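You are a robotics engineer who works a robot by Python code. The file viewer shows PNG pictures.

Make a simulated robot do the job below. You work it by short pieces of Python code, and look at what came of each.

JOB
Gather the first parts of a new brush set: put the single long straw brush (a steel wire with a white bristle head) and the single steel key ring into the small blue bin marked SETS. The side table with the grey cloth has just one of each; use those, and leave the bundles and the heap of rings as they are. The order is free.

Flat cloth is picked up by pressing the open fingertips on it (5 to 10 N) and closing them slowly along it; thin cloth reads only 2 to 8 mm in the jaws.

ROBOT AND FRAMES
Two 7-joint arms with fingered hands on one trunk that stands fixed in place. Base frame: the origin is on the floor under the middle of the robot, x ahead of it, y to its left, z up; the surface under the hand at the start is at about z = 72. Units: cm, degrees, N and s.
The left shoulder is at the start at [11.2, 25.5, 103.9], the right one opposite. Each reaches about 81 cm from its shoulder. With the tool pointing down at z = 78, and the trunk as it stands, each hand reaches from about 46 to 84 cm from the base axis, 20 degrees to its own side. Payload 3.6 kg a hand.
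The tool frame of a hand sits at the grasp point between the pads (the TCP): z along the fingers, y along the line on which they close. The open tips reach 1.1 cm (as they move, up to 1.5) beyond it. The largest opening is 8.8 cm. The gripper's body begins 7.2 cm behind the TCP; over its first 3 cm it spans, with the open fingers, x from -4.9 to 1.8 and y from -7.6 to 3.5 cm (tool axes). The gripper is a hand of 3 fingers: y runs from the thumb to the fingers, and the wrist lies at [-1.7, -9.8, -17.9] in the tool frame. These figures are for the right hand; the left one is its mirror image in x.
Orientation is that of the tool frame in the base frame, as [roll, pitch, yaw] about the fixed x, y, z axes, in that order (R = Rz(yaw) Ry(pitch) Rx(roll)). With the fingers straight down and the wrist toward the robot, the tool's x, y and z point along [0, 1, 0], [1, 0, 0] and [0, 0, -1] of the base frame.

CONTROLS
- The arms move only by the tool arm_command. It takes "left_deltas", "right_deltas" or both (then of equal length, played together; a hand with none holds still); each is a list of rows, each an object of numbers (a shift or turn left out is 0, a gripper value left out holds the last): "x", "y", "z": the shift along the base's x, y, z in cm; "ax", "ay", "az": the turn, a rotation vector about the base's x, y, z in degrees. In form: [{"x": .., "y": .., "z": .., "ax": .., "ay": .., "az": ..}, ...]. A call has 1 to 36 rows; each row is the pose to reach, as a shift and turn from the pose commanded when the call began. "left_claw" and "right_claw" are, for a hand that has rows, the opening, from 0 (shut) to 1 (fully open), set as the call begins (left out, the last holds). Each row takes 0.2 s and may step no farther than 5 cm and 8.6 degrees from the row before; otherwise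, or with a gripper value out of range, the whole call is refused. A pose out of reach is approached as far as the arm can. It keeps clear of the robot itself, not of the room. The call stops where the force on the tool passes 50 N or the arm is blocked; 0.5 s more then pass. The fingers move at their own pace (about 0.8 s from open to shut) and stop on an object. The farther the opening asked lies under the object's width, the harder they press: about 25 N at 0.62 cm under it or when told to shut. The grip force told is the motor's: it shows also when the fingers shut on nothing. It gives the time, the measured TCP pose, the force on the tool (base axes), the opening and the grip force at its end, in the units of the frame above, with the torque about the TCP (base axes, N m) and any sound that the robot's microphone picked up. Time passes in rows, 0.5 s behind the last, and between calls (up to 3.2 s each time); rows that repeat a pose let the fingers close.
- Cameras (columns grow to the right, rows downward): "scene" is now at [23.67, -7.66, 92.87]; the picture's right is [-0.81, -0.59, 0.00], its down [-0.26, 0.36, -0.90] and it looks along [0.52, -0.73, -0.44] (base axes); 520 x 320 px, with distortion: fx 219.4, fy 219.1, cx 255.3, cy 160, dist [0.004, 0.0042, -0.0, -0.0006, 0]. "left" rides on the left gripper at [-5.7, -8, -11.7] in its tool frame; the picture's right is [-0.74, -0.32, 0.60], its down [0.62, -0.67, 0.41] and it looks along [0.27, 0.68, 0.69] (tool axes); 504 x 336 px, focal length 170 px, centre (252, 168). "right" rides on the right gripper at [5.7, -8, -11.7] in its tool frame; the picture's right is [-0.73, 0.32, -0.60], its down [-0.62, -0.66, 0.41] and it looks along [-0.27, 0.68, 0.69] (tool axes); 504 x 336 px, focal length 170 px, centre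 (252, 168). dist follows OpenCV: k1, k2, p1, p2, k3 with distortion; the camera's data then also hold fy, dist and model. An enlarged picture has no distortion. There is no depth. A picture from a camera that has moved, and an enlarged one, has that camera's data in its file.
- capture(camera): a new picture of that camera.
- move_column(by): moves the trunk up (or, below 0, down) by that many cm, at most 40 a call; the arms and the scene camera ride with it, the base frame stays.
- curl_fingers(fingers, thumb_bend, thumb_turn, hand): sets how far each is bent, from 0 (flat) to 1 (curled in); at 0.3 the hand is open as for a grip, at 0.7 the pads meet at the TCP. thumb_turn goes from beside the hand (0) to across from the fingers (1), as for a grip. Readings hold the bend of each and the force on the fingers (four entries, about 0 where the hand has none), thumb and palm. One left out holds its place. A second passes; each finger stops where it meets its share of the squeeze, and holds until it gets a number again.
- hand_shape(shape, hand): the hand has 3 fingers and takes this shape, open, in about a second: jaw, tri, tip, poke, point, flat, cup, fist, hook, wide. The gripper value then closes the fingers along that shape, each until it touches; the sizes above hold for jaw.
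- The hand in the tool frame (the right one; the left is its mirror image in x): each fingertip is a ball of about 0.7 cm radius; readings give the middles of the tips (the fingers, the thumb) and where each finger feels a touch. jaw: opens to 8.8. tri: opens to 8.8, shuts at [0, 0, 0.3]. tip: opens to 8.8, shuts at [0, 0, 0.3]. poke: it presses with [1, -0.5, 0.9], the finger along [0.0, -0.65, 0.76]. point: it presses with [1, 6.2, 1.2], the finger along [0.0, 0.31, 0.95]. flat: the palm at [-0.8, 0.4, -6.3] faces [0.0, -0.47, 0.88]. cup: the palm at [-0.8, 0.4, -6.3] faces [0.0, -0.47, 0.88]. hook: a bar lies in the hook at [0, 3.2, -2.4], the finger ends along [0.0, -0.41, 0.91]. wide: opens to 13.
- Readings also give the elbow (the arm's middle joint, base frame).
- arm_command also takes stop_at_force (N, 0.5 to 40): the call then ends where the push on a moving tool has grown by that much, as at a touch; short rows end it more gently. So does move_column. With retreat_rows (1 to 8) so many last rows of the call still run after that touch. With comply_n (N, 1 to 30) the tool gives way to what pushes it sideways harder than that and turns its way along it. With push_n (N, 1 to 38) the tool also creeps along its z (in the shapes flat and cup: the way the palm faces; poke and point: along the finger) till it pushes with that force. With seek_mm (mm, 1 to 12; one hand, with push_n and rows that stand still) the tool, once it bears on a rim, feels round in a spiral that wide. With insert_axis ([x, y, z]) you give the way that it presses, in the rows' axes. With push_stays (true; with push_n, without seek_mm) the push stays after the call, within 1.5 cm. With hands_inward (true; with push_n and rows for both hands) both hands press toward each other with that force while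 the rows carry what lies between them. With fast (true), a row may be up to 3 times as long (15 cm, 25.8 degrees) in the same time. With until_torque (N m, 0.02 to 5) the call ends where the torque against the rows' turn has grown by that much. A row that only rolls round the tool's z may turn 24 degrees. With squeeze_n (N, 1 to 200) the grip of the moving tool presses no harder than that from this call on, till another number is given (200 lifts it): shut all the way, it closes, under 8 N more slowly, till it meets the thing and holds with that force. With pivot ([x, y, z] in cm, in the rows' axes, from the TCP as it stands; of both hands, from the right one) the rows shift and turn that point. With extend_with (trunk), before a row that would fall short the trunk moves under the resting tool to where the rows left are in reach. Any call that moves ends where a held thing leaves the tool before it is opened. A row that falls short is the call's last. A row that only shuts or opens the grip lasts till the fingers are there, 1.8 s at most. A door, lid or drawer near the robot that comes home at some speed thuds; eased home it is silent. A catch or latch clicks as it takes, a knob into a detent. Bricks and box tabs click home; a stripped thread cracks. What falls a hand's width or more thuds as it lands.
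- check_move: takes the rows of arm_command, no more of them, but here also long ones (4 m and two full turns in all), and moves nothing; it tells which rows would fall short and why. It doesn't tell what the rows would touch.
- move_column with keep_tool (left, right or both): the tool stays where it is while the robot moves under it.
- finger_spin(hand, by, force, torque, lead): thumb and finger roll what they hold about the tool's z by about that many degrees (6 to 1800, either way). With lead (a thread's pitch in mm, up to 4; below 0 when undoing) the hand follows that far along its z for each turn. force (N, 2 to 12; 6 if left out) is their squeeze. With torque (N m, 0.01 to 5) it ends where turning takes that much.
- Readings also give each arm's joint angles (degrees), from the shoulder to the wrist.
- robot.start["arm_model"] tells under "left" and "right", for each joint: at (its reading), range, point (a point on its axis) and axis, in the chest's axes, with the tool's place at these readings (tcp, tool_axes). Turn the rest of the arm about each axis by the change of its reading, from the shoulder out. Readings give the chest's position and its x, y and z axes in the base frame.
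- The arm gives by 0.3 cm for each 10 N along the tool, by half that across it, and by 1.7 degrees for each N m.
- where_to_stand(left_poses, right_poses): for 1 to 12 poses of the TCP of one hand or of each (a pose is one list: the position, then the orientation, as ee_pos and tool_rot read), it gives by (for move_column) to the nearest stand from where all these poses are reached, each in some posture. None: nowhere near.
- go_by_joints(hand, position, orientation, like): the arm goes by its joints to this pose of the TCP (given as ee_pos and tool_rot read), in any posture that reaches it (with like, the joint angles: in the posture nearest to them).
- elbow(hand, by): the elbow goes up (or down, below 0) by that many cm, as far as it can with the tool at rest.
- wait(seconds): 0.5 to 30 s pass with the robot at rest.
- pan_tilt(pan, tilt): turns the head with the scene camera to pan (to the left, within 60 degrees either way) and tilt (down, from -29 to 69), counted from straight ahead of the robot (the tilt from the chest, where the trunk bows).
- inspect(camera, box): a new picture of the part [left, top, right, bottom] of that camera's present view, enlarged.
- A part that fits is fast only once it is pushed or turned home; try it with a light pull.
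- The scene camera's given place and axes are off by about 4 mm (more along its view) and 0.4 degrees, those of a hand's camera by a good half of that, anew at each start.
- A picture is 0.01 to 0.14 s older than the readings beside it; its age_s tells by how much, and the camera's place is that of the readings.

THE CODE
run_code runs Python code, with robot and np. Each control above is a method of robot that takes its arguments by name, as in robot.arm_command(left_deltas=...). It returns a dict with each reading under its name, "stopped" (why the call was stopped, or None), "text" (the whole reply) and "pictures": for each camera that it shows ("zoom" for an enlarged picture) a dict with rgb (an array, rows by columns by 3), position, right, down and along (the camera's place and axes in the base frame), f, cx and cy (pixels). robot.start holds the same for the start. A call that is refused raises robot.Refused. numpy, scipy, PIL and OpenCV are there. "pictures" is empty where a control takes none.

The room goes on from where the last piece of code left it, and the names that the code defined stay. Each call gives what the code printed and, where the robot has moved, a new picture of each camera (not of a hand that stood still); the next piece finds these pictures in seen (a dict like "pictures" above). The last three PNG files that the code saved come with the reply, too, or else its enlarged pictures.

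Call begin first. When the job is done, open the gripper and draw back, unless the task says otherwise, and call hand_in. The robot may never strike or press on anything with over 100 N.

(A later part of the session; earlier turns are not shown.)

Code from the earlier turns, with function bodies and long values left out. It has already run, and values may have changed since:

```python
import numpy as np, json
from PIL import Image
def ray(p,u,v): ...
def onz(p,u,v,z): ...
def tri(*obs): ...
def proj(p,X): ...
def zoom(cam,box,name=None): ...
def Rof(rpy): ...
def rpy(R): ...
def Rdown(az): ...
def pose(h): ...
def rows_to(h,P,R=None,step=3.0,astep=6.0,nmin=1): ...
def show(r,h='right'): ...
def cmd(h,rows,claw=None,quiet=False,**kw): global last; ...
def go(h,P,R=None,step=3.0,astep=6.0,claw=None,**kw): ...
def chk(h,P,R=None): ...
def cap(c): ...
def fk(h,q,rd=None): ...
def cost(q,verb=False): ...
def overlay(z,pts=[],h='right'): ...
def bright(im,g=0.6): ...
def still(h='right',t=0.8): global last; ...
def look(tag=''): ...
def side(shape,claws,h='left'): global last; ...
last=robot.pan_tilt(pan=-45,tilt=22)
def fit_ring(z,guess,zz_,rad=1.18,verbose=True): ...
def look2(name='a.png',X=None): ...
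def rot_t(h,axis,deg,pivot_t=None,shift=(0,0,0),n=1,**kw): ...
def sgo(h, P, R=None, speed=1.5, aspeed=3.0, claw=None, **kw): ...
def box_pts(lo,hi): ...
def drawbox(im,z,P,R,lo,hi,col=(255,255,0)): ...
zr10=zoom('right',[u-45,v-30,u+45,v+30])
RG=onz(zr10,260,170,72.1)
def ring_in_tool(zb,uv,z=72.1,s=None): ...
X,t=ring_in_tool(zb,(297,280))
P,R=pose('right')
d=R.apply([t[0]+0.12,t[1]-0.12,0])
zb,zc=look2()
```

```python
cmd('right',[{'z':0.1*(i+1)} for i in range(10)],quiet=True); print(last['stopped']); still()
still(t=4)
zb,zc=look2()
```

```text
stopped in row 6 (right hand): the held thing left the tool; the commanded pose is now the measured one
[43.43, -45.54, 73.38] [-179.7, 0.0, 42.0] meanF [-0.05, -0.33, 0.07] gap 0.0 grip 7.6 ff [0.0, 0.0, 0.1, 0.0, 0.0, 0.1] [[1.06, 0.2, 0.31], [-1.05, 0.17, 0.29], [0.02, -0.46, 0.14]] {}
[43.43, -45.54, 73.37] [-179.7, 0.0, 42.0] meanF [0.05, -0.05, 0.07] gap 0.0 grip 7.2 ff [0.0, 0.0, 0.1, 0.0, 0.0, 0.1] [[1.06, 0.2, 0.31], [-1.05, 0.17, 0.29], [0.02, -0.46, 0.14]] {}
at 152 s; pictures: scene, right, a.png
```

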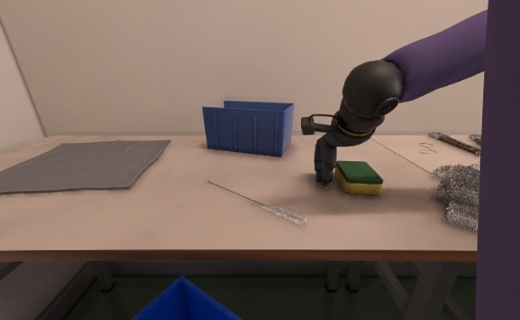

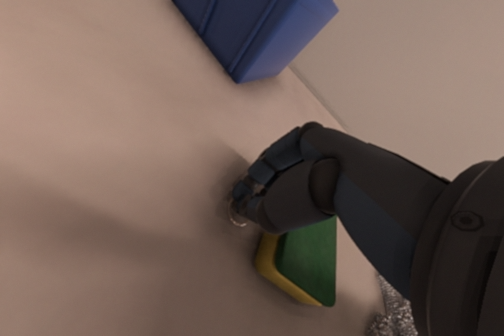

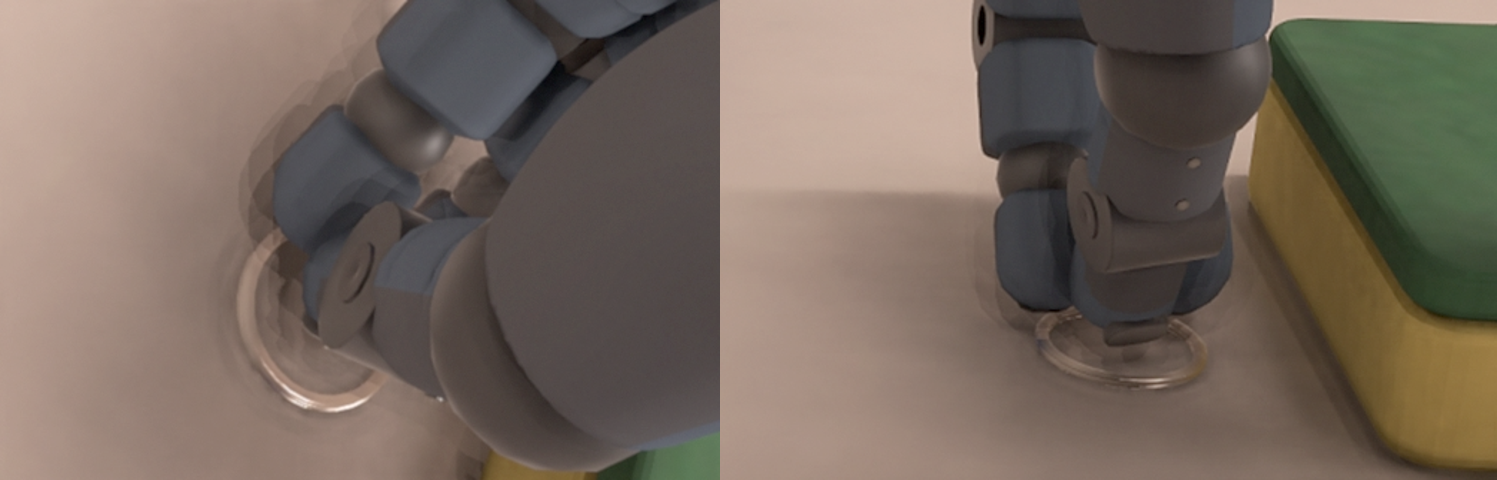

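```python
cmd('right',[{'z':0.4},{'z':0.8}],quiet=True)
cmd('right',[{}]*4,claw=0.27,quiet=True); still(t=0.5)
zb,zc=look2()
```

```text
[43.64, -45.52, 74.08] [-179.6, 0.1, 42.1] meanF [0.39, -0.35, 0.22] gap 2.18 grip 0.0 ff [0.1, 0.0, 0.0, 0.0, 0.0, 0.0] [[0.92, 2.01, 0.33], [-1.01, 2.02, 0.41], [0.04, -1.95, 0.31]] {}
at 155 s; pictures: scene, right, a.png
```

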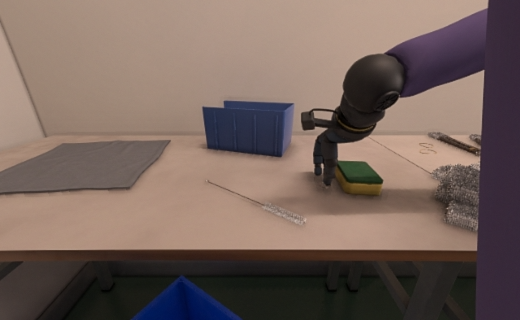

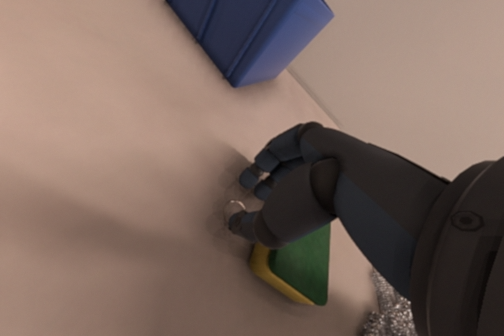

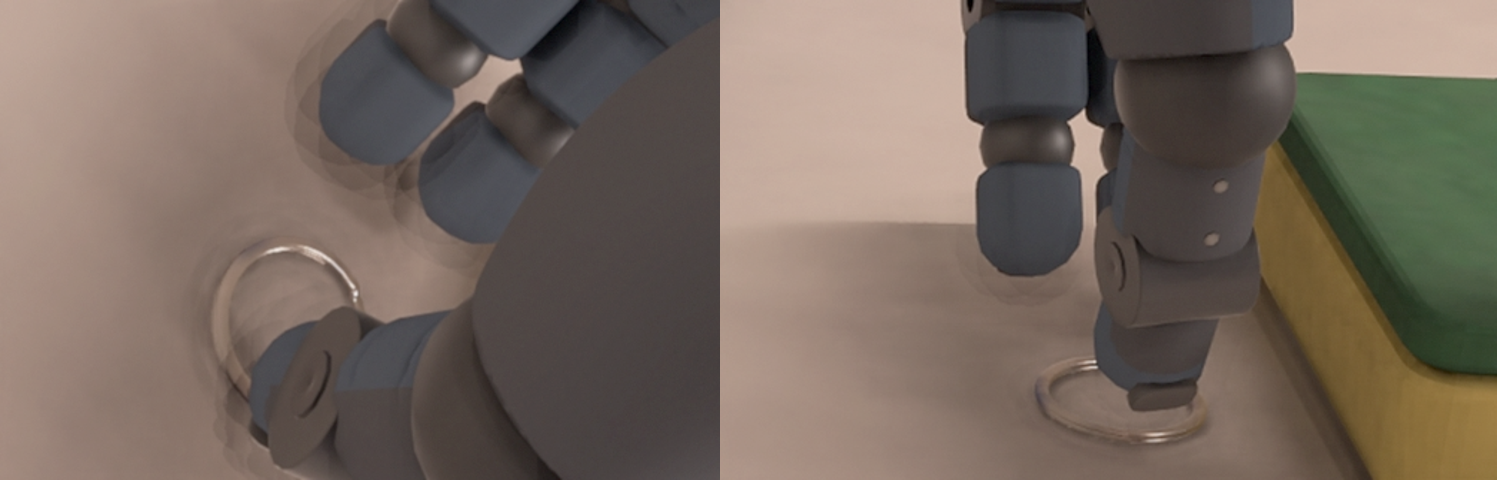

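```python
def centre_and_touch(uv,push=3.0,yoff=0.15,ztab=72.0):
    X,t=ring_in_tool(zb,uv,ztab+0.1); print(X.round(2),t.round(2))
    P,R=pose('right'); d=R.apply([t[0]+0.12,t[1]-yoff,0]); dz=ztab+1.35-P[2]
    cmd('right',[{'x':float(d[0]),'y':float(d[1])}]*2+[{'x':float(d[0]),'y':float(d[1]),'z':float(dz*k/2)} for k in (1,2)],quiet=True)
    for i in range(10):
        cmd('right',[{'z':-0.06}]*3,quiet=True)
        if last['right_mean force'][2]>push: break
    still(t=0.5)
centre_and_touch((288,328),2.5)
zb,zc=look2('b.png')
cmd('right',[{}]*6,claw=0.0,squeeze_n=3,quiet=True); still(t=0.6); still(t=1.5)
zb,zc=look2()
```

```text
[ 43.  -44.9  72.1] [-0.06 -0.88  1.99]
[43.0, -44.57, 73.12] [-179.7, -0.2, 42.1] meanF [-0.31, 0.05, 4.43] gap 2.59 grip 0.0 ff [1.4, 2.1, 0.0, 0.1, 0.0, 0.1] [[0.93, 1.93, 0.33], [-1.02, 1.91, 0.22], [0.0, -2.02, 0.19]] {'right_touch': [[0.96, 2.01, 1.18], [-0.95, 2.01, 1.2], None]}
[42.85, -44.5, 73.22] [-179.5, -0.1, 42.1] meanF [-0.36, 1.04, 4.91] gap 0.39 grip 3.3 ff [2.0, 3.7, 0.0, 0.0, 8.1, 0.0] [[0.98, 0.7, 0.35], [-1.07, 0.68, 0.29], [0.03, -1.42, 0.3]] {'right_touch': [[0.72, 0.71, 1.17], [-0.76, 0.67, 1.1], [0.13, -1.65, 1.19]]}
[42.85, -44.49, 73.22] [-179.5, -0.1, 42.1] meanF [-0.55, 1.27, 4.53] gap 0.39 grip 2.9 ff [2.1, 3.8, 0.0, 0.1, 8.2, 0.0] [[0.98, 0.7, 0.35], [-1.07, 0.68, 0.29], [0.03, -1.42, 0.3]] {'right_touch': [[0.67, 0.73, 1.08], [-0.82, 0.69, 1.14], [0.08, -1.6, 1.07]]}
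at 164 s; pictures: scene, right, b.png, a.png
```

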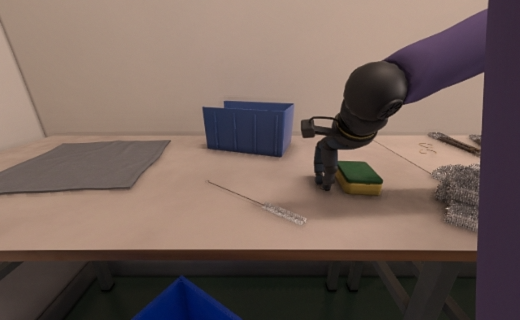

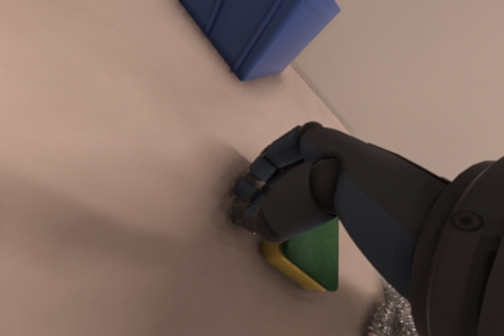

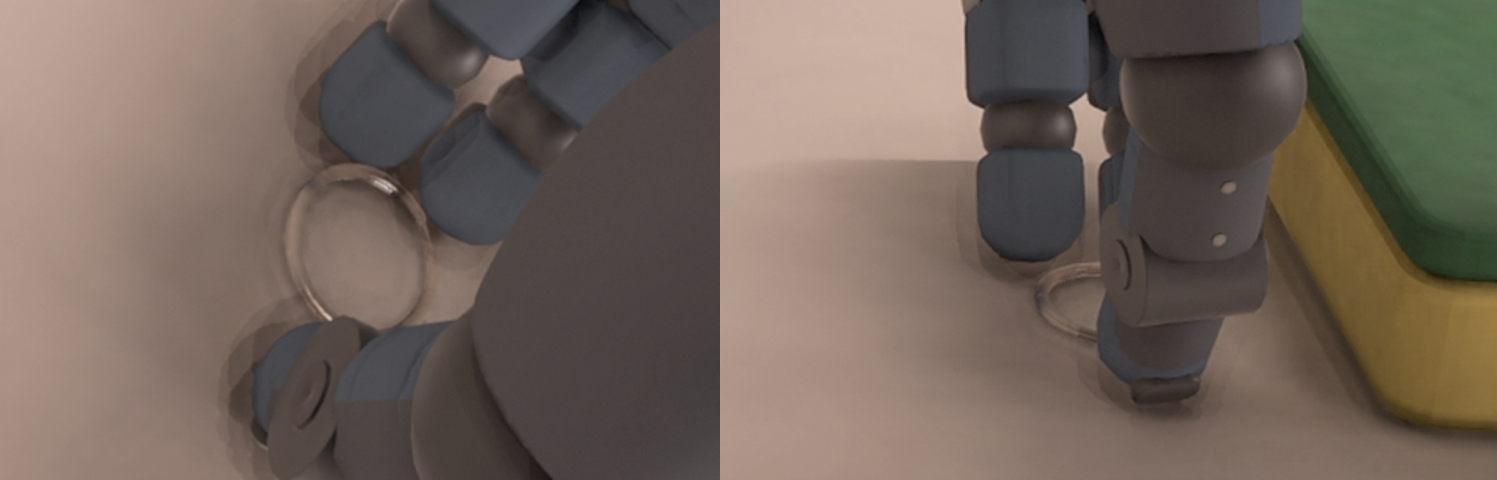

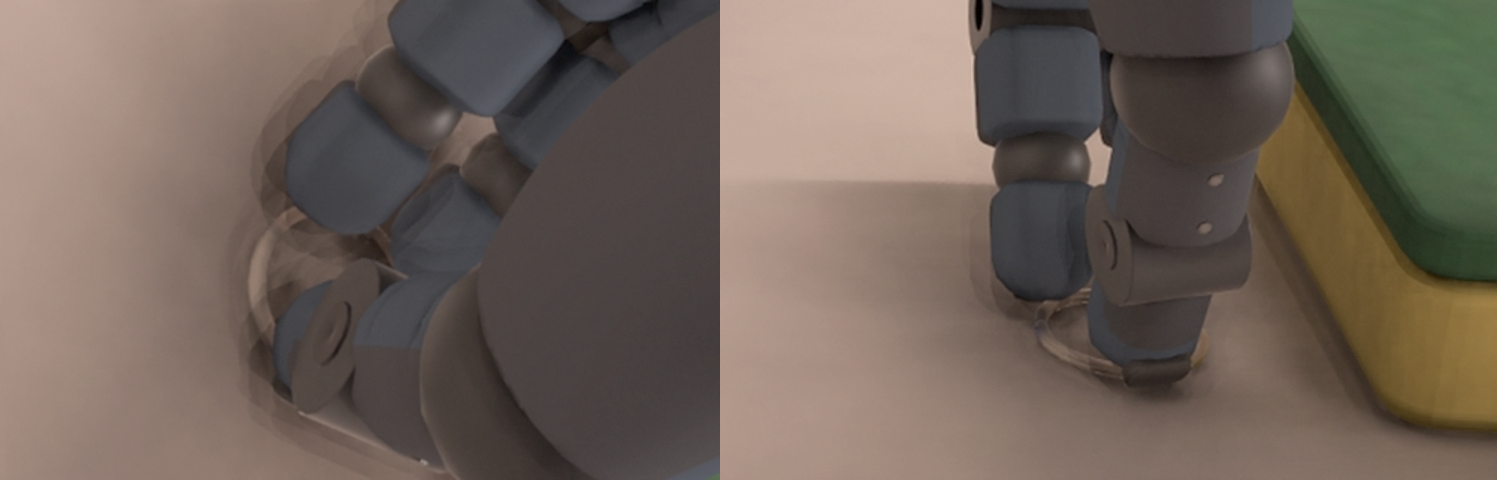

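```python
for dz in (0.07,0.07,0.1,0.15,0.3):
    cmd('right',[{'z':dz/2},{'z':dz}],quiet=True); print(last['stopped']); still(t=0.5)
    if last['stopped']: break
zb,zc=look2()
```

```text
None
[42.83, -44.72, 73.18] [-179.7, -0.1, 42.0] meanF [-0.11, 1.05, 2.5] gap 0.36 grip 3.3 ff [2.1, 3.5, 0.0, 0.0, 6.9, 0.0] [[0.98, 0.7, 0.35], [-1.07, 0.68, 0.29], [0.03, -1.42, 0.3]] {'right_touch': [[0.68, 0.64, 1.15], [-0.66, 0.68, 1.16], [0.03, -1.63, 1.08]]}
None
[42.85, -44.68, 73.18] [-179.6, 0.0, 42.0] meanF [-0.51, -0.56, 2.67] gap 0.36 grip 3.1 ff [1.9, 4.5, 0.1, 0.1, 6.9, 0.1] [[0.98, 0.7, 0.35], [-0.98, 0.71, 0.4], [0.03, -1.42, 0.3]] {'right_touch': [[0.8, 0.78, 1.01], [-0.73, 0.7, 1.09], [-0.05, -1.55, 1.05]]}
None
[42.82, -44.7, 73.2] [-179.7, -0.1, 42.2] meanF [0.01, 0.12, -0.02] gap 0.37 grip 2.5 ff [1.2, 3.6, 0.0, 0.0, 5.5, 0.1] [[0.99, 0.79, 0.4], [-0.99, 0.81, 0.39], [0.03, -1.42, 0.3]] {'right_touch': [[0.71, 0.67, 1.16], [-0.54, 0.72, 1.05], [-0.01, -1.64, 1.14]]}
None
[42.91, -44.69, 73.31] [-179.7, 0.0, 42.2] meanF [0.25, -0.3, -0.35] gap 0.37 grip 3.4 ff [1.3, 3.5, 0.0, 0.0, 5.4, 0.0] [[0.99, 0.79, 0.4], [-0.99, 0.81, 0.39], [0.03, -1.42, 0.3]] {'right_touch': [[0.65, 0.73, 1.1], [-0.57, 0.69, 1.06], [-0.09, -1.6, 1.08]]}
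None
[43.05, -44.77, 73.68] [-179.7, 0.0, 42.2] meanF [0.11, 0.37, 0.0] gap 0.37 grip 3.1 ff [1.3, 3.6, 0.0, 0.1, 5.4, 0.0] [[0.99, 0.79, 0.4], [-0.99, 0.81, 0.39], [0.03, -1.42, 0.3]] {'right_touch': [[0.66, 0.63, 1.11], [-0.64, 0.74, 1.14], [-0.06, -1.56, 1.04]]}
at 170 s; pictures: scene, right, a.png
```

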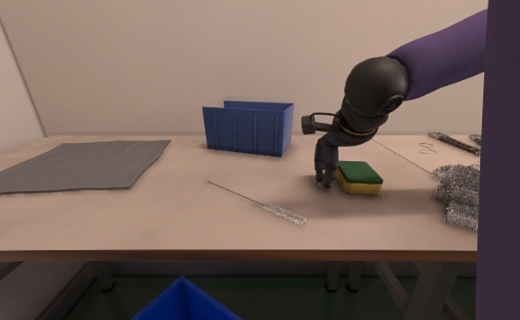

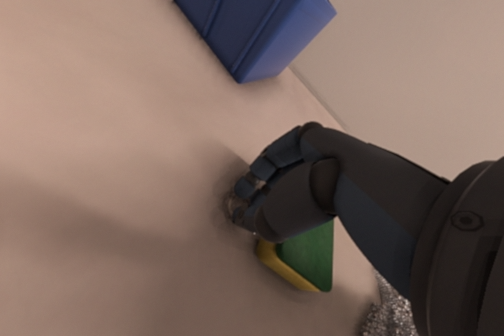

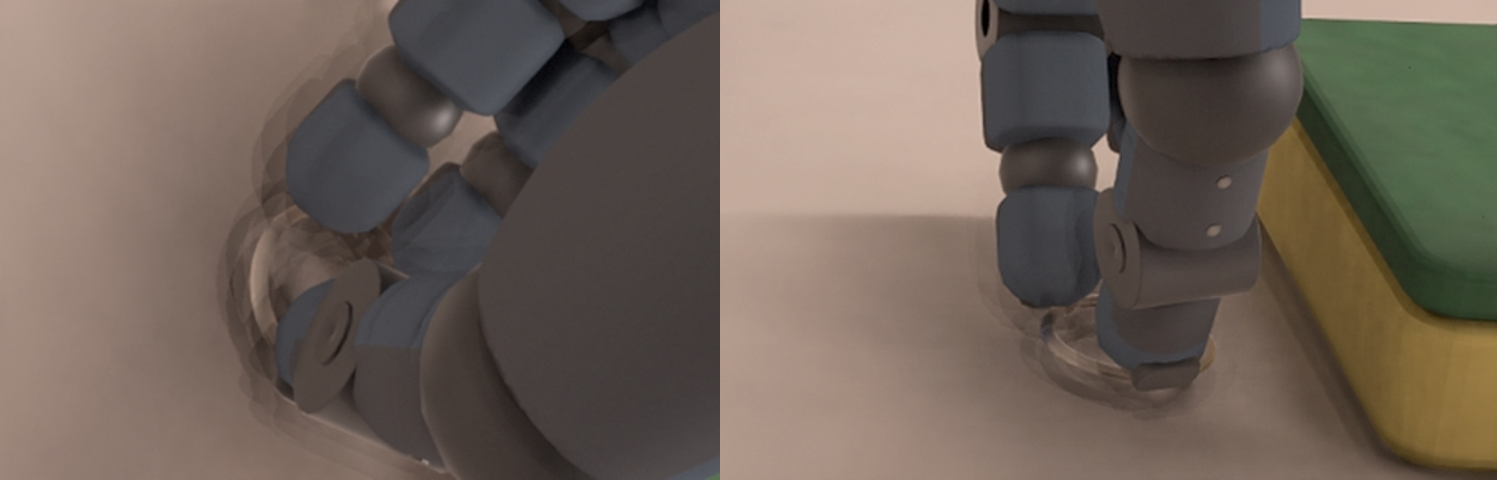

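```python
still(t=15)
seq=[{'z':0.8},{'z':0.0},{'z':0.8},{'z':0.0},{'x':0.8,'y':0.8},{},{'x':0.8,'y':-0.8},{},{'z':0.3}]
cmd('right',seq,quiet=True); print(last['stopped']); still(t=0.5)
zb,zc=look2()
```

```text
[43.05, -44.77, 73.68] [-179.7, 0.0, 42.2] meanF [-0.04, 0.0, 0.02] gap 0.37 grip 3.2 ff [1.3, 3.6, 0.0, 0.0, 5.4, 0.0] [[0.99, 0.79, 0.4], [-0.99, 0.81, 0.39], [0.03, -1.42, 0.3]] {'right_touch': [[0.67, 0.67, 1.09], [-0.57, 0.72, 1.15], [-0.13, -1.6, 1.13]]}
None
[42.92, -44.64, 74.09] [-179.7, 0.0, 42.2] meanF [-0.07, -0.18, 0.13] gap 0.37 grip 2.6 ff [1.5, 3.8, 0.0, 0.0, 5.5, 0.0] [[0.99, 0.79, 0.4], [-0.99, 0.81, 0.39], [0.03, -1.42, 0.3]] {'right_touch': [[0.71, 0.78, 1.12], [-0.58, 0.75, 1.1], [-0.07, -1.63, 1.13]]}
at 188 s; pictures: scene, right, a.png
```

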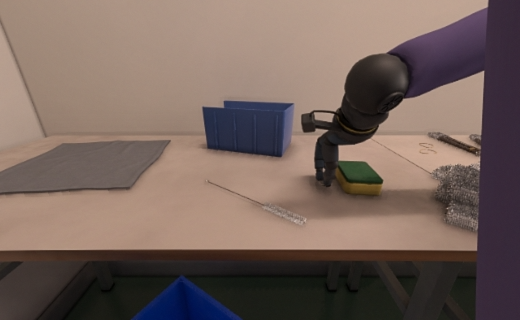

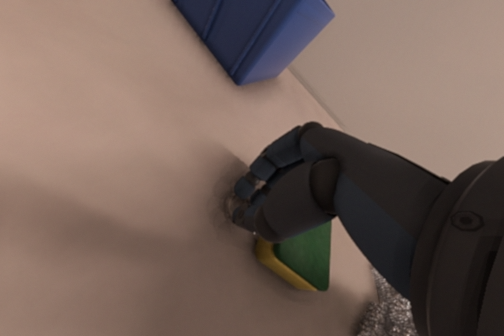

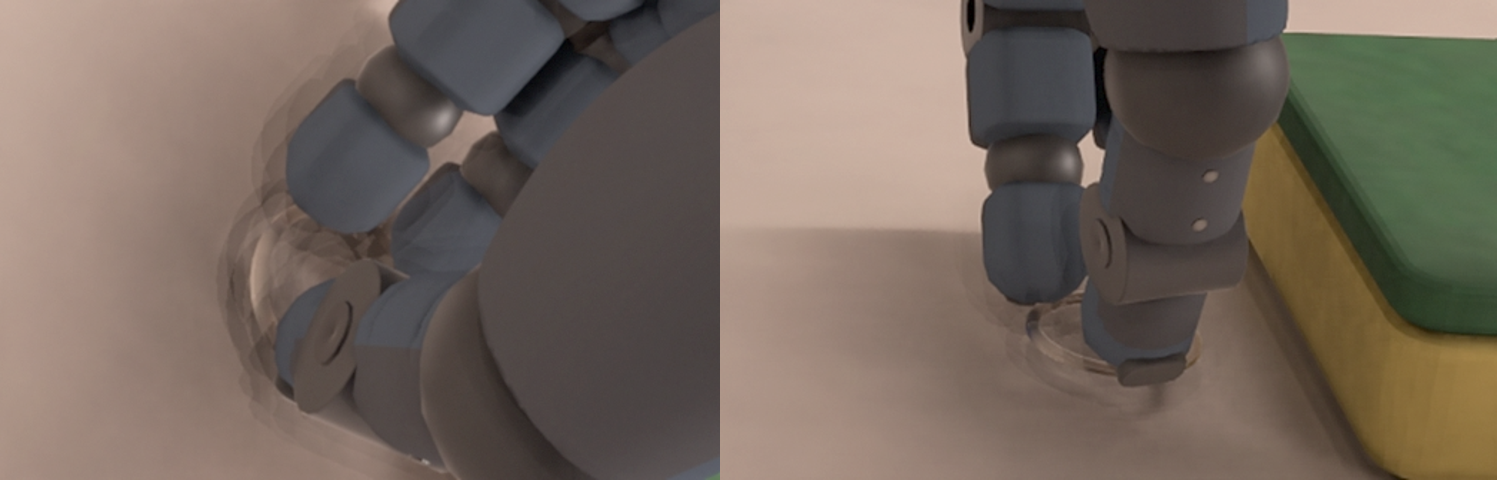

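```python
def held(): 
    ff=last['right_finger forces']; return ff[4]>1.0 and not last['stopped']
sgo('right',[47,-41.5,75.0],Rdown(-48),speed=1.0)
if held(): sgo('right',[54,-43,76.0],Rdown(-25),speed=1.0)
if held():
    last=robot.move_column(by=-10,keep_tool='right'); show(last); print(last['text'][last['text'].find('trunk'):]); print(last['right_elbow'],last['left_ee_pos'])
```

```text
t 189.8 stop None | right [46.98, -41.4, 74.9] [-179.7, 0.0, 42.2] F [-0.5, 0.2, 0.1] gap 0.37 grip 2.4 ff [1.6, 3.9, 0.0, 0.1, 5.2, 0.0] j [-42.6, 111.2, 27.2, 128.7, 41.7, -73.1, 120.4] {}
t 192.5 stop None | right [53.94, -43.23, 76.04] [179.9, 0.0, 64.6] F [-0.4, 0.3, -1.0] gap 0.37 grip 3.3 ff [1.9, 3.9, 0.0, 0.1, 5.1, 0.0] j [-39.3, 113.1, 25.5, 114.7, 44.7, -49.9, 93.4] {}
t 194.6 stop None | right [53.92, -43.25, 76.05] [179.9, 0.0, 64.6] F [0.4, -0.4, -0.4] gap 0.37 grip 3.1 ff [1.9, 4.0, 0.0, 0.0, 4.9, 0.0] j [-7.5, 94.5, 28.1, 127.5, 57.5, -72.7, 71.4] {}
trunk travel left (down, up): [-8.4, 67.3]
chest position: [14.39, -0.15, 94.28]
chest axes: [[0.9304, 0.0003, -0.3665], [0.0, 1.0, 0.0008], [0.3665, -0.0007, 0.9304]]
head pan, tilt: [-45.1, 22.1]
[19.79, -56.48, 95.55] [48.01, 10.06, 98.1]
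at 195 s; pictures: scene, right, left
```

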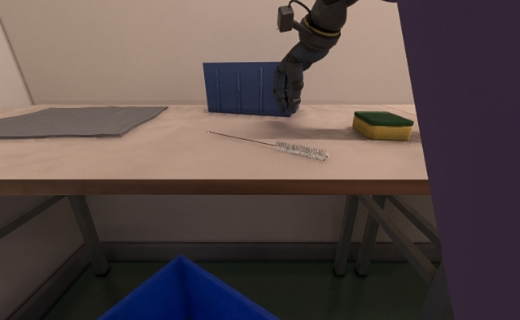

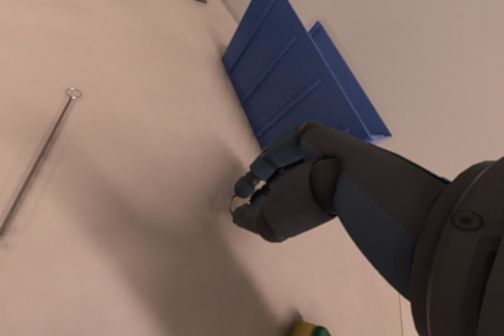

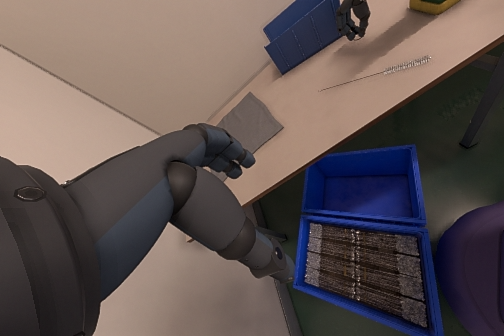

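```python
pA=cap('right')
sgo('right',[55,-44,88],Rdown(-20),speed=1.3)
pB=cap('right')
if held(): sgo('right',[68.5,-53.5,88],Rdown(-5),speed=1.3)
still(t=0.5)
pC=cap('right')
Image.fromarray(bright(pB['rgb'],.7)).resize((1008,672),Image.BICUBIC).save('a.png')
Image.fromarray(bright(pC['rgb'],.7)).resize((1008,672),Image.BICUBIC).save('b.png')
```

```text
t 197.7 stop None | right [54.99, -44.02, 88.09] [179.9, 0.0, 69.9] F [0.9, -0.6, 0.1] gap 0.41 grip 3.6 ff [2.0, 4.0, 0.0, 0.0, 4.8, 0.1] j [4.4, 100.0, 35.9, 118.7, 77.4, -79.5, 54.8] {}
t 202.7 stop None | right [68.65, -53.35, 87.92] [179.9, -0.3, 84.7] F [0.0, 0.6, -0.3] gap 0.41 grip 2.3 ff [2.2, 4.1, 0.0, 0.0, 4.9, 0.1] j [-23.4, 119.5, 42.6, 69.5, 107.3, -54.6, 6.9] {}
[68.65, -53.38, 87.91] [179.9, -0.3, 84.7] meanF [-0.11, 0.29, 0.03] gap 0.41 grip 2.9 ff [2.2, 4.0, 0.1, 0.0, 4.9, 0.1] [[0.99, 0.79, 0.4], [-0.99, 0.81, 0.39], [-0.03, -1.25, 0.35]] {'right_touch': [[0.77, 0.67, 1.12], [-0.58, 0.71, 1.1], [-0.17, -1.57, 1.03]]}
at 203 s; pictures: scene, right, a.png, b.png
```

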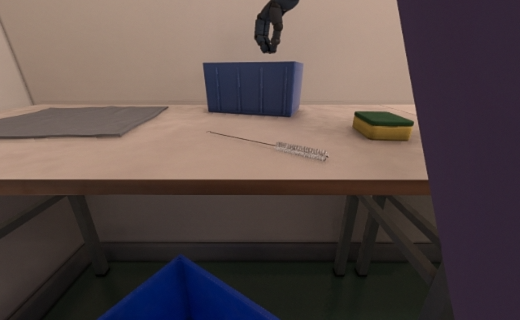

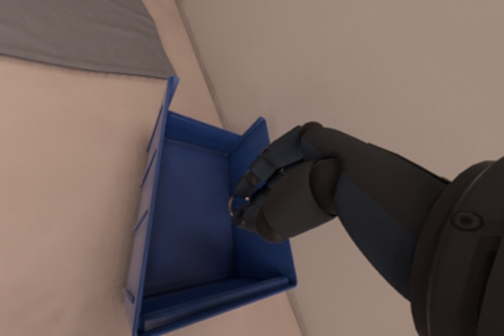

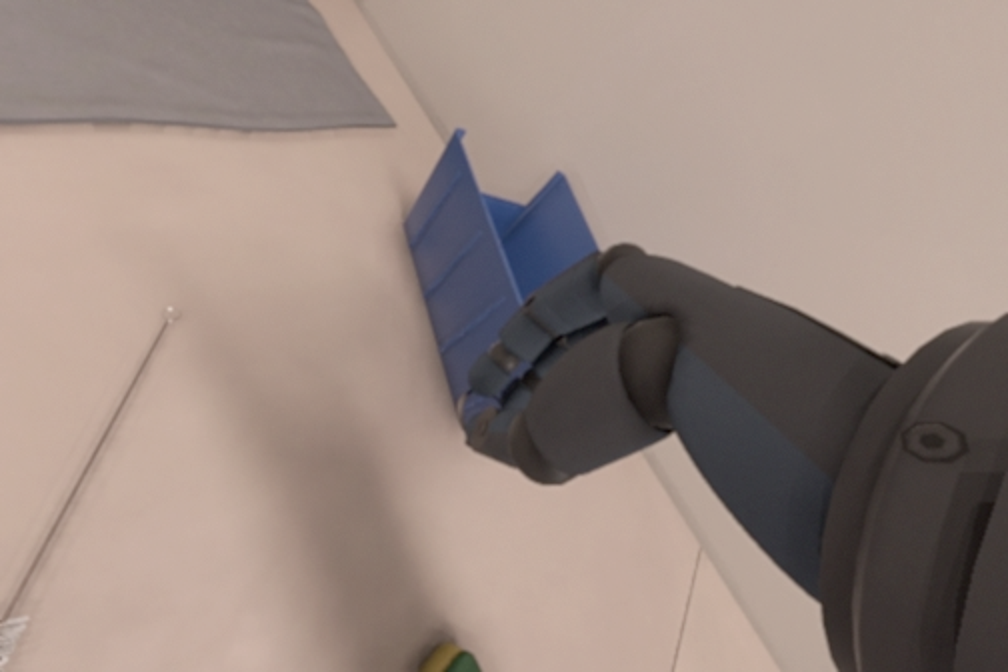

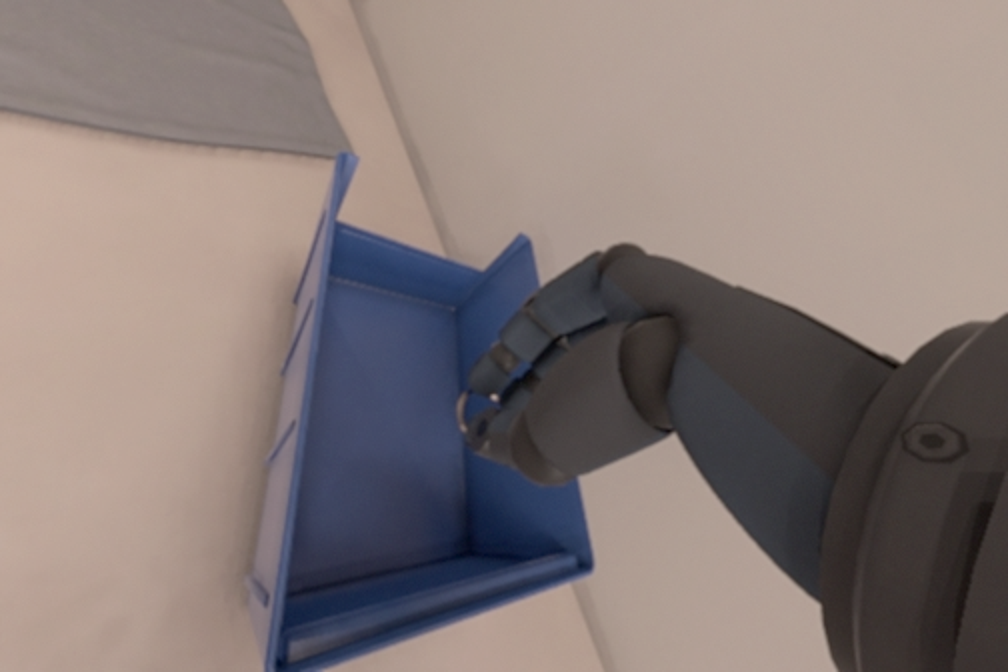

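```python
f=lambda u,v:((u+.5)/2-.5,(v+.5)/2-.5)
print('top nf',tri((pB,*f(458,130)),(pC,*f(338,154))),'ff',tri((pB,*f(561,173)),(pC,*f(524,235))))
for n,uv in dict(nf=(330,277),ff=(457,308),fb=(469,553),nb=(289,596)).items(): print('floor',n,onz(pC,*f(*uv),72.3).round(2))
for n,uv in dict(nf=(338,154),ff=(524,235),fb=(593,572),nb=(267,675),n1=(305,400),b1=(430,625)).items(): print('top',n,onz(pC,*f(*uv),84.4).round(2))
for z in (82.5,83.5): print('ledge',z,[onz(pC,*f(*uv),z).round(2) for uv in [(290,632),(565,553)]])
```

```text
top nf (array([ 78.36, -40.23,  85.26]), [0.02, 0.02]) ff (array([ 84.8 , -52.35,  85.23]), [0.07, 0.07])
floor nf [ 80.23 -41.99  72.3 ]
floor ff [ 86.11 -53.22  72.3 ]
floor fb [ 65.55 -63.09  72.3 ]
floor nb [ 59.93 -52.19  72.3 ]
top nf [ 79.37 -39.85  84.4 ]
top ff [ 86.29 -52.65  84.4 ]
top fb [ 65.09 -63.8   84.4 ]
top nb [ 58.62 -50.38  84.4 ]
top n1 [ 66.06 -46.63  84.4 ]
top b1 [ 60.85 -55.11  84.4 ]
ledge 82.5 [array([ 59.44, -50.85,  82.5 ]), array([ 65.86, -63.42,  82.5 ])]
ledge 83.5 [array([ 59.53, -50.62,  83.5 ]), array([ 65.57, -62.45,  83.5 ])]
at 203 s; pictures: none, as the robot has not moved
```

```python
O=np.array([58.65,-50.45]); ua=np.array([np.cos(np.radians(26.7)),np.sin(np.radians(26.7))]); va=np.array([ua[1],-ua[0]])
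def tobin(X): X=np.atleast_2d(X); return np.c_[(X[:,:2]-O)@ua,(X[:,:2]-O)@va,X[:,2]]
def frombin(u,v,z): return np.r_[O+u*ua+v*va,z]
def grid(lo,hi,n=5): return np.array([[x,y,z] for x in np.linspace(lo[0],hi[0],n) for y in np.linspace(lo[1],hi[1],n) for z in np.linspace(lo[2],hi[2],n)])
HP=np.vstack([grid([-2.1,-3.2,-3],[2.1,3.2,1]),grid([-3,-5,-7.2],[2.1,4.5,-3]),grid([-4.9,-7.6,-10.2],[1.8,3.5,-7.2]),grid([-5.5,-11,-14],[2.5,0,-10.2]),grid([4.3,-11,-16],[8,-6.5,-10.8])])
def clear(P,R,pts=HP):
    B=tobin(P+R.apply(pts))
    side=np.minimum.reduce([B[:,0]-1.0,23.1-B[:,0],B[:,1]-0.3,14.5-B[:,1]])
    up=B[:,2]-84.5
    c=np.where(up>0,np.hypot(up,np.maximum(side,0)),side)
    return c.min()
for az in (-10,0,10,20,27):
    best=max(((clear(frombin(u,v,74.3),Rdown(az)),u,v) for u in np.arange(9,18,.5) for v in np.arange(3,12,.5)))
    P=frombin(best[1],best[2],74.3)
    c=robot.check_move(right_deltas=rows_to('right',P,Rdown(az),4,8))
    print(az,np.round(best,2),P.round(1),c['text'][:140].split('\n')[0])
```

```text
-10 [-0.38 17.    8.5 ] [ 77.7 -50.4  74.3] every row is in reach
0 [ 0.52 17.    8.  ] [ 77.4 -50.   74.3] every row is in reach
10 [ 0.6 17.5  8. ] [ 77.9 -49.7  74.3] every row is in reach
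20 [ 0.6 17.5  8. ] [ 77.9 -49.7  74.3] right hand would fall short: row 5 (row 5: joint 1, 2 at its end (1 is at the shoulder); short by 0.4 cm and 1.0 degrees; the last pose is i
27 [ 0.6 17.5  8. ] [ 77.9 -49.7  74.3] right hand would fall short: row 5 (row 5: joint 1, 2 at its end (1 is at the shoulder); short by 2.0 cm and 4.0 degrees; the last pose is i
at 203 s; pictures: scene
```

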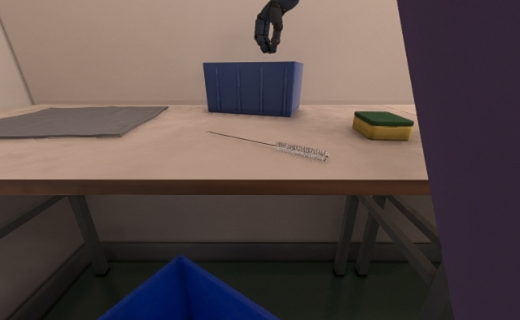

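```python
Pd=frombin(15,8.2,74.7); Rd=Rdown(10); print(Pd,[round(clear(Pd+[0,0,dz],Rd),2) for dz in (0,1,2,4)])
sgo('right',Pd+[0,0,12.5],Rd,speed=1.3)
sgo('right',Pd+[0,0,3],Rd,speed=1.0,stop_at_force=4); still(t=0.5)
print(last['right_elbow'])
last=robot.pan_tilt(pan=-42,tilt=5)
p=cap('scene'); u,v=proj(p,frombin(8,7,86))
z=zoom('scene',[u-65,v-40,u+65,v+40]); Image.fromarray(bright(z['rgb'],.7)).save('a.png')
p=cap('left'); u,v=proj(p,frombin(8,7,84)); print(u,v)
```

```text
[ 75.73498661 -51.03586041  74.7       ] [np.float64(0.6), np.float64(0.6), np.float64(0.6), np.float64(1.52)]
t 205.9 stop None | right [75.77, -51.18, 87.17] [179.9, 0.1, 100.5] F [0.8, 0.3, -0.2] gap 0.42 grip 2.7 ff [2.3, 4.0, 0.0, 0.0, 4.9, 0.0] j [-44.8, 135.7, 57.3, 35.6, 127.9, -60.8, -26.7] {}
t 210.6 stop None | right [75.41, -50.98, 77.63] [-180.0, 0.0, 100.0] F [0.4, 1.0, 0.0] gap 0.42 grip 3.1 ff [2.2, 4.1, 0.0, 0.1, 5.0, 0.1] j [-52.1, 130.8, 56.5, 45.7, 126.8, -48.1, -24.3] {}
[75.4, -50.99, 77.63] [-180.0, 0.0, 100.0] meanF [-0.04, 0.2, 0.26] gap 0.42 grip 2.9 ff [2.3, 4.0, 0.0, 0.0, 4.9, 0.0] [[0.99, 0.79, 0.4], [-0.99, 0.81, 0.39], [-0.03, -1.25, 0.35]] {'right_touch': [[0.68, 0.77, 1.09], [-0.73, 0.66, 1.1], [-0.09, -1.67, 1.17]]}
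[37.49, -47.7, 98.51]
304.2453397697149 5.591712283951949
at 212 s; pictures: scene, right, a.png
```

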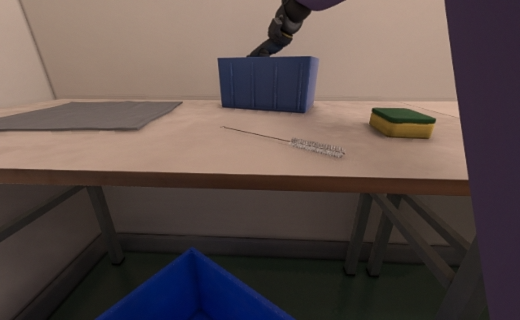

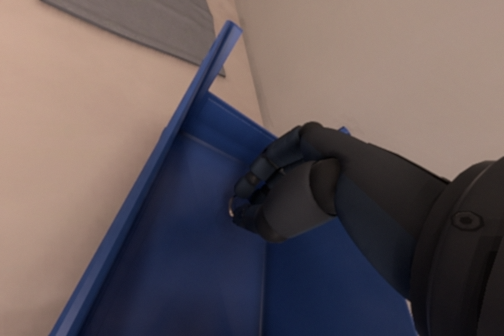

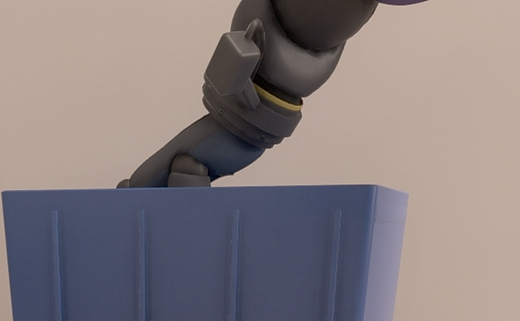

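```python
P,R=pose('right')
cmd('right',[{'z':-0.37*(i+1)} for i in range(10)],stop_at_force=3.5); still(t=0.5)
p=cap('scene'); u,v=proj(p,frombin(8,7,86))
z=zoom('scene',[u-65,v-40,u+65,v+40]); Image.fromarray(bright(z['rgb'],.7)).save('a.png')
cmd('right',[{}]*5,claw=0.25); still(t=1.0)
sgo('right',[P[0],P[1],79],R,speed=1.0)
z=zoom('right',[170,150,305,240]); Image.fromarray(bright(z['rgb'],.6)).save('b.png')
```

```text
t 214.8 stop None | right [75.61, -50.98, 74.0] [-180.0, 0.1, 100.0] F [-0.4, -0.1, -0.4] gap 0.42 grip 3.6 ff [2.2, 4.0, 0.1, 0.0, 5.1, 0.1] j [-56.7, 130.7, 57.3, 45.7, 127.8, -44.3, -25.7] {}
[75.61, -50.97, 74.0] [-180.0, 0.0, 100.0] meanF [-0.03, -0.18, -0.15] gap 0.42 grip 2.9 ff [2.4, 4.0, 0.0, 0.1, 5.2, 0.0] [[0.99, 0.79, 0.4], [-0.99, 0.81, 0.39], [-0.03, -1.25, 0.35]] {'right_touch': [[0.7, 0.68, 1.09], [-0.69, 0.7, 1.11], [-0.13, -1.56, 1.07]]}
t 217.1 stop None | right [75.61, -50.97, 74.01] [-180.0, 0.0, 100.0] F [0.4, 0.2, 0.2] gap 2.04 grip 0.0 ff [0.0, 0.0, 0.0, 0.0, 0.0, 0.1] j [-56.7, 130.7, 57.3, 45.7, 127.8, -44.3, -25.7] {}
[75.61, -50.97, 74.01] [-180.0, 0.0, 100.0] meanF [-0.04, 0.36, 0.05] gap 2.04 grip 0.1 ff [0.1, 0.0, 0.1, 0.0, 0.0, 0.0] [[0.95, 1.77, 0.45], [-1.04, 1.77, 0.34], [-0.1, -1.91, 0.17]] {}
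t 220.0 stop None | right [75.52, -50.88, 78.87] [-180.0, 0.1, 100.0] F [0.8, -0.8, -0.7] gap 2.04 grip 0.1 ff [0.0, 0.0, 0.0, 0.0, 0.0, 0.0] j [-50.5, 130.6, 56.5, 46.1, 125.9, -49.5, -23.6] {}
at 220 s; pictures: scene, right, a.png, b.png
```

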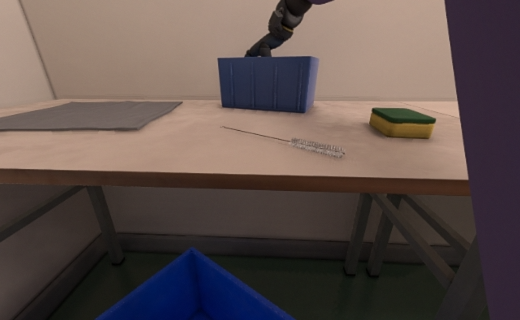

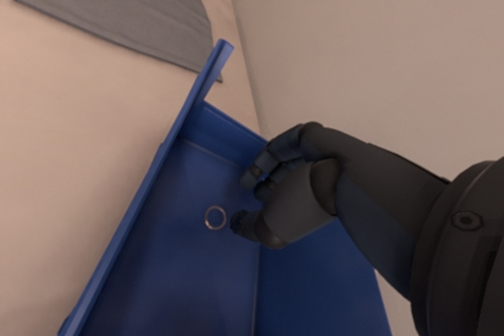

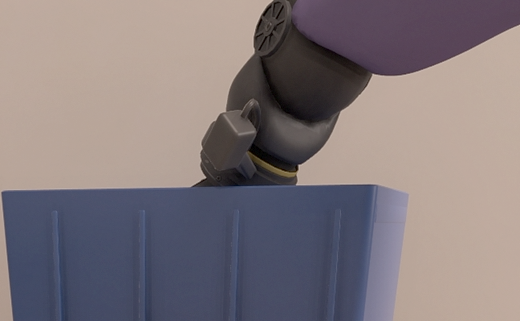

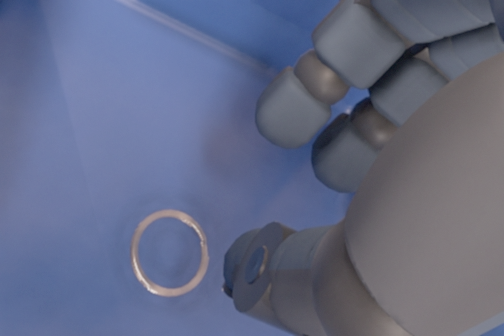

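```python
pR=cap('right'); RINGPOS=onz(pR,215,217.5,72.4); print(RINGPOS,tobin(RINGPOS))
P,R=pose('right')
sgo('right',[P[0]-1,P[1]-0.4,89],R,speed=2)
sgo('right',[58,-40,90],Rdown(-35),speed=2.5,aspeed=6)
chk('right',[49,-30,82],Rdown(-85))
chk('right',[49,-30,73.2],Rdown(-85))
```

```text
[ 75.28136793 -50.76416047  72.4       ] [[14.71682999  7.75345155 72.4       ]]
t 222.1 stop None | right [74.34, -51.41, 89.18] [179.9, 0.0, 100.0] F [0.1, 0.5, -0.4] gap 2.07 grip 0.1 ff [0.0, 0.0, 0.1, 0.0, 0.0, 0.2] j [-40.8, 133.3, 57.0, 39.9, 125.1, -62.2, -23.7] {}
t 225.3 stop None | right [57.96, -39.92, 89.94] [-179.9, 0.1, 54.9] F [-0.5, 0.0, 0.3] gap 2.07 grip 0.0 ff [0.0, 0.0, 0.0, 0.1, 0.0, 0.0] j [1.9, 122.4, 30.6, 115.0, 84.0, -74.7, 79.6] {}
every row is in reach
right fingertips at the last pose, as now bent (base frame): [[50.2, -31.7, 81.6], [48.2, -31.9, 81.6], [48.9, -28.1, 81.8]]
every row is in reach
right fingertips at the last pose, as now bent (base frame): [[50.2, -31.7, 72.8], [48.2, -31.9, 72.8], [48.9, -28.1, 73.0]]
at 225 s; pictures: scene, right
```

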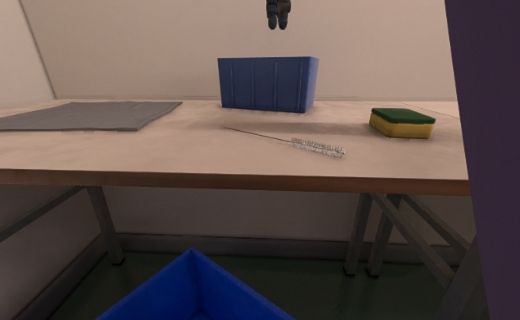

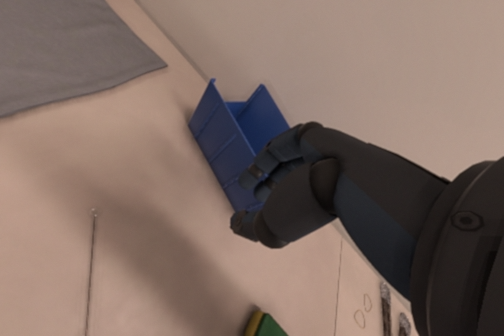

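```python
sgo('right',[46,-36,84],Rdown(-60),speed=2.5,aspeed=6,claw=0.4); still(t=0.5)
LOOP=np.array([61.5,-28.8,72.15]); NECK=np.array([46.4,-30.2,72.65]); TIP=np.array([38.7,-30.9,72.9])
def tiles(cam,pts,half=(30,20)):
    p=cap(cam); out=[]
    H,W=p['rgb'].shape[:2]
    for X in pts:
        u,v=proj(p,X); u=np.clip(u,half[0],W-half[0]); v=np.clip(v,half[1],H-half[1])
        out.append(zoom(cam,[u-half[0],v-half[1],u+half[0],v+half[1]]))
    return out
TA=tiles('right',[LOOP,NECK,TIP])
sgo('right',[52,-27,83],Rdown(-85),speed=2.5,aspeed=6); still(t=0.5)
TB=tiles('right',[LOOP,NECK,TIP])
TS=tiles('scene',[LOOP,NECK,TIP],(26,16))
def mosaic(rows):
    return np.vstack([np.hstack([np.pad(bright(z['rgb'],.8),((0,340-z['rgb'].shape[0]),(0,520-z['rgb'].shape[1]),(0,0))) for z in r]) for r in rows])
Image.fromarray(mosaic([TA,TB,TS])).save('a.png')
```

```text
t 227.6 stop None | right [46.01, -36.05, 83.97] [-179.9, 0.1, 30.0] F [0.0, 0.4, 0.2] gap 3.41 grip 0.0 ff [0.1, 0.1, 0.0, 0.0, 0.1, 0.1] j [7.0, 124.0, 26.2, 142.0, 86.1, -89.9, 124.9] {}
[46.03, -36.03, 83.99] [-179.9, 0.0, 30.1] meanF [0.19, -0.4, 0.23] gap 3.41 grip 0.0 ff [0.0, 0.0, 0.0, 0.1, 0.1, 0.1] [[0.96, 2.53, 0.5], [-1.02, 2.47, 0.39], [-0.05, -2.58, 0.18]] {}
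t 229.9 stop None | right [52.03, -26.85, 83.06] [-180.0, 0.0, 4.9] F [-0.6, 0.0, -0.3] gap 3.41 grip 0.0 ff [0.1, 0.0, 0.0, 0.0, 0.0, 0.0] j [-23.5, 145.5, 52.2, 120.3, 102.4, -100.0, 154.4] {}
[52.06, -26.8, 83.04] [-180.0, 0.0, 4.9] meanF [0.36, -0.05, -0.04] gap 3.41 grip 0.0 ff [0.1, 0.0, 0.1, 0.1, 0.1, 0.1] [[0.96, 2.53, 0.5], [-1.02, 2.47, 0.39], [-0.05, -2.58, 0.18]] {}
at 230 s; pictures: scene, right, a.png
```

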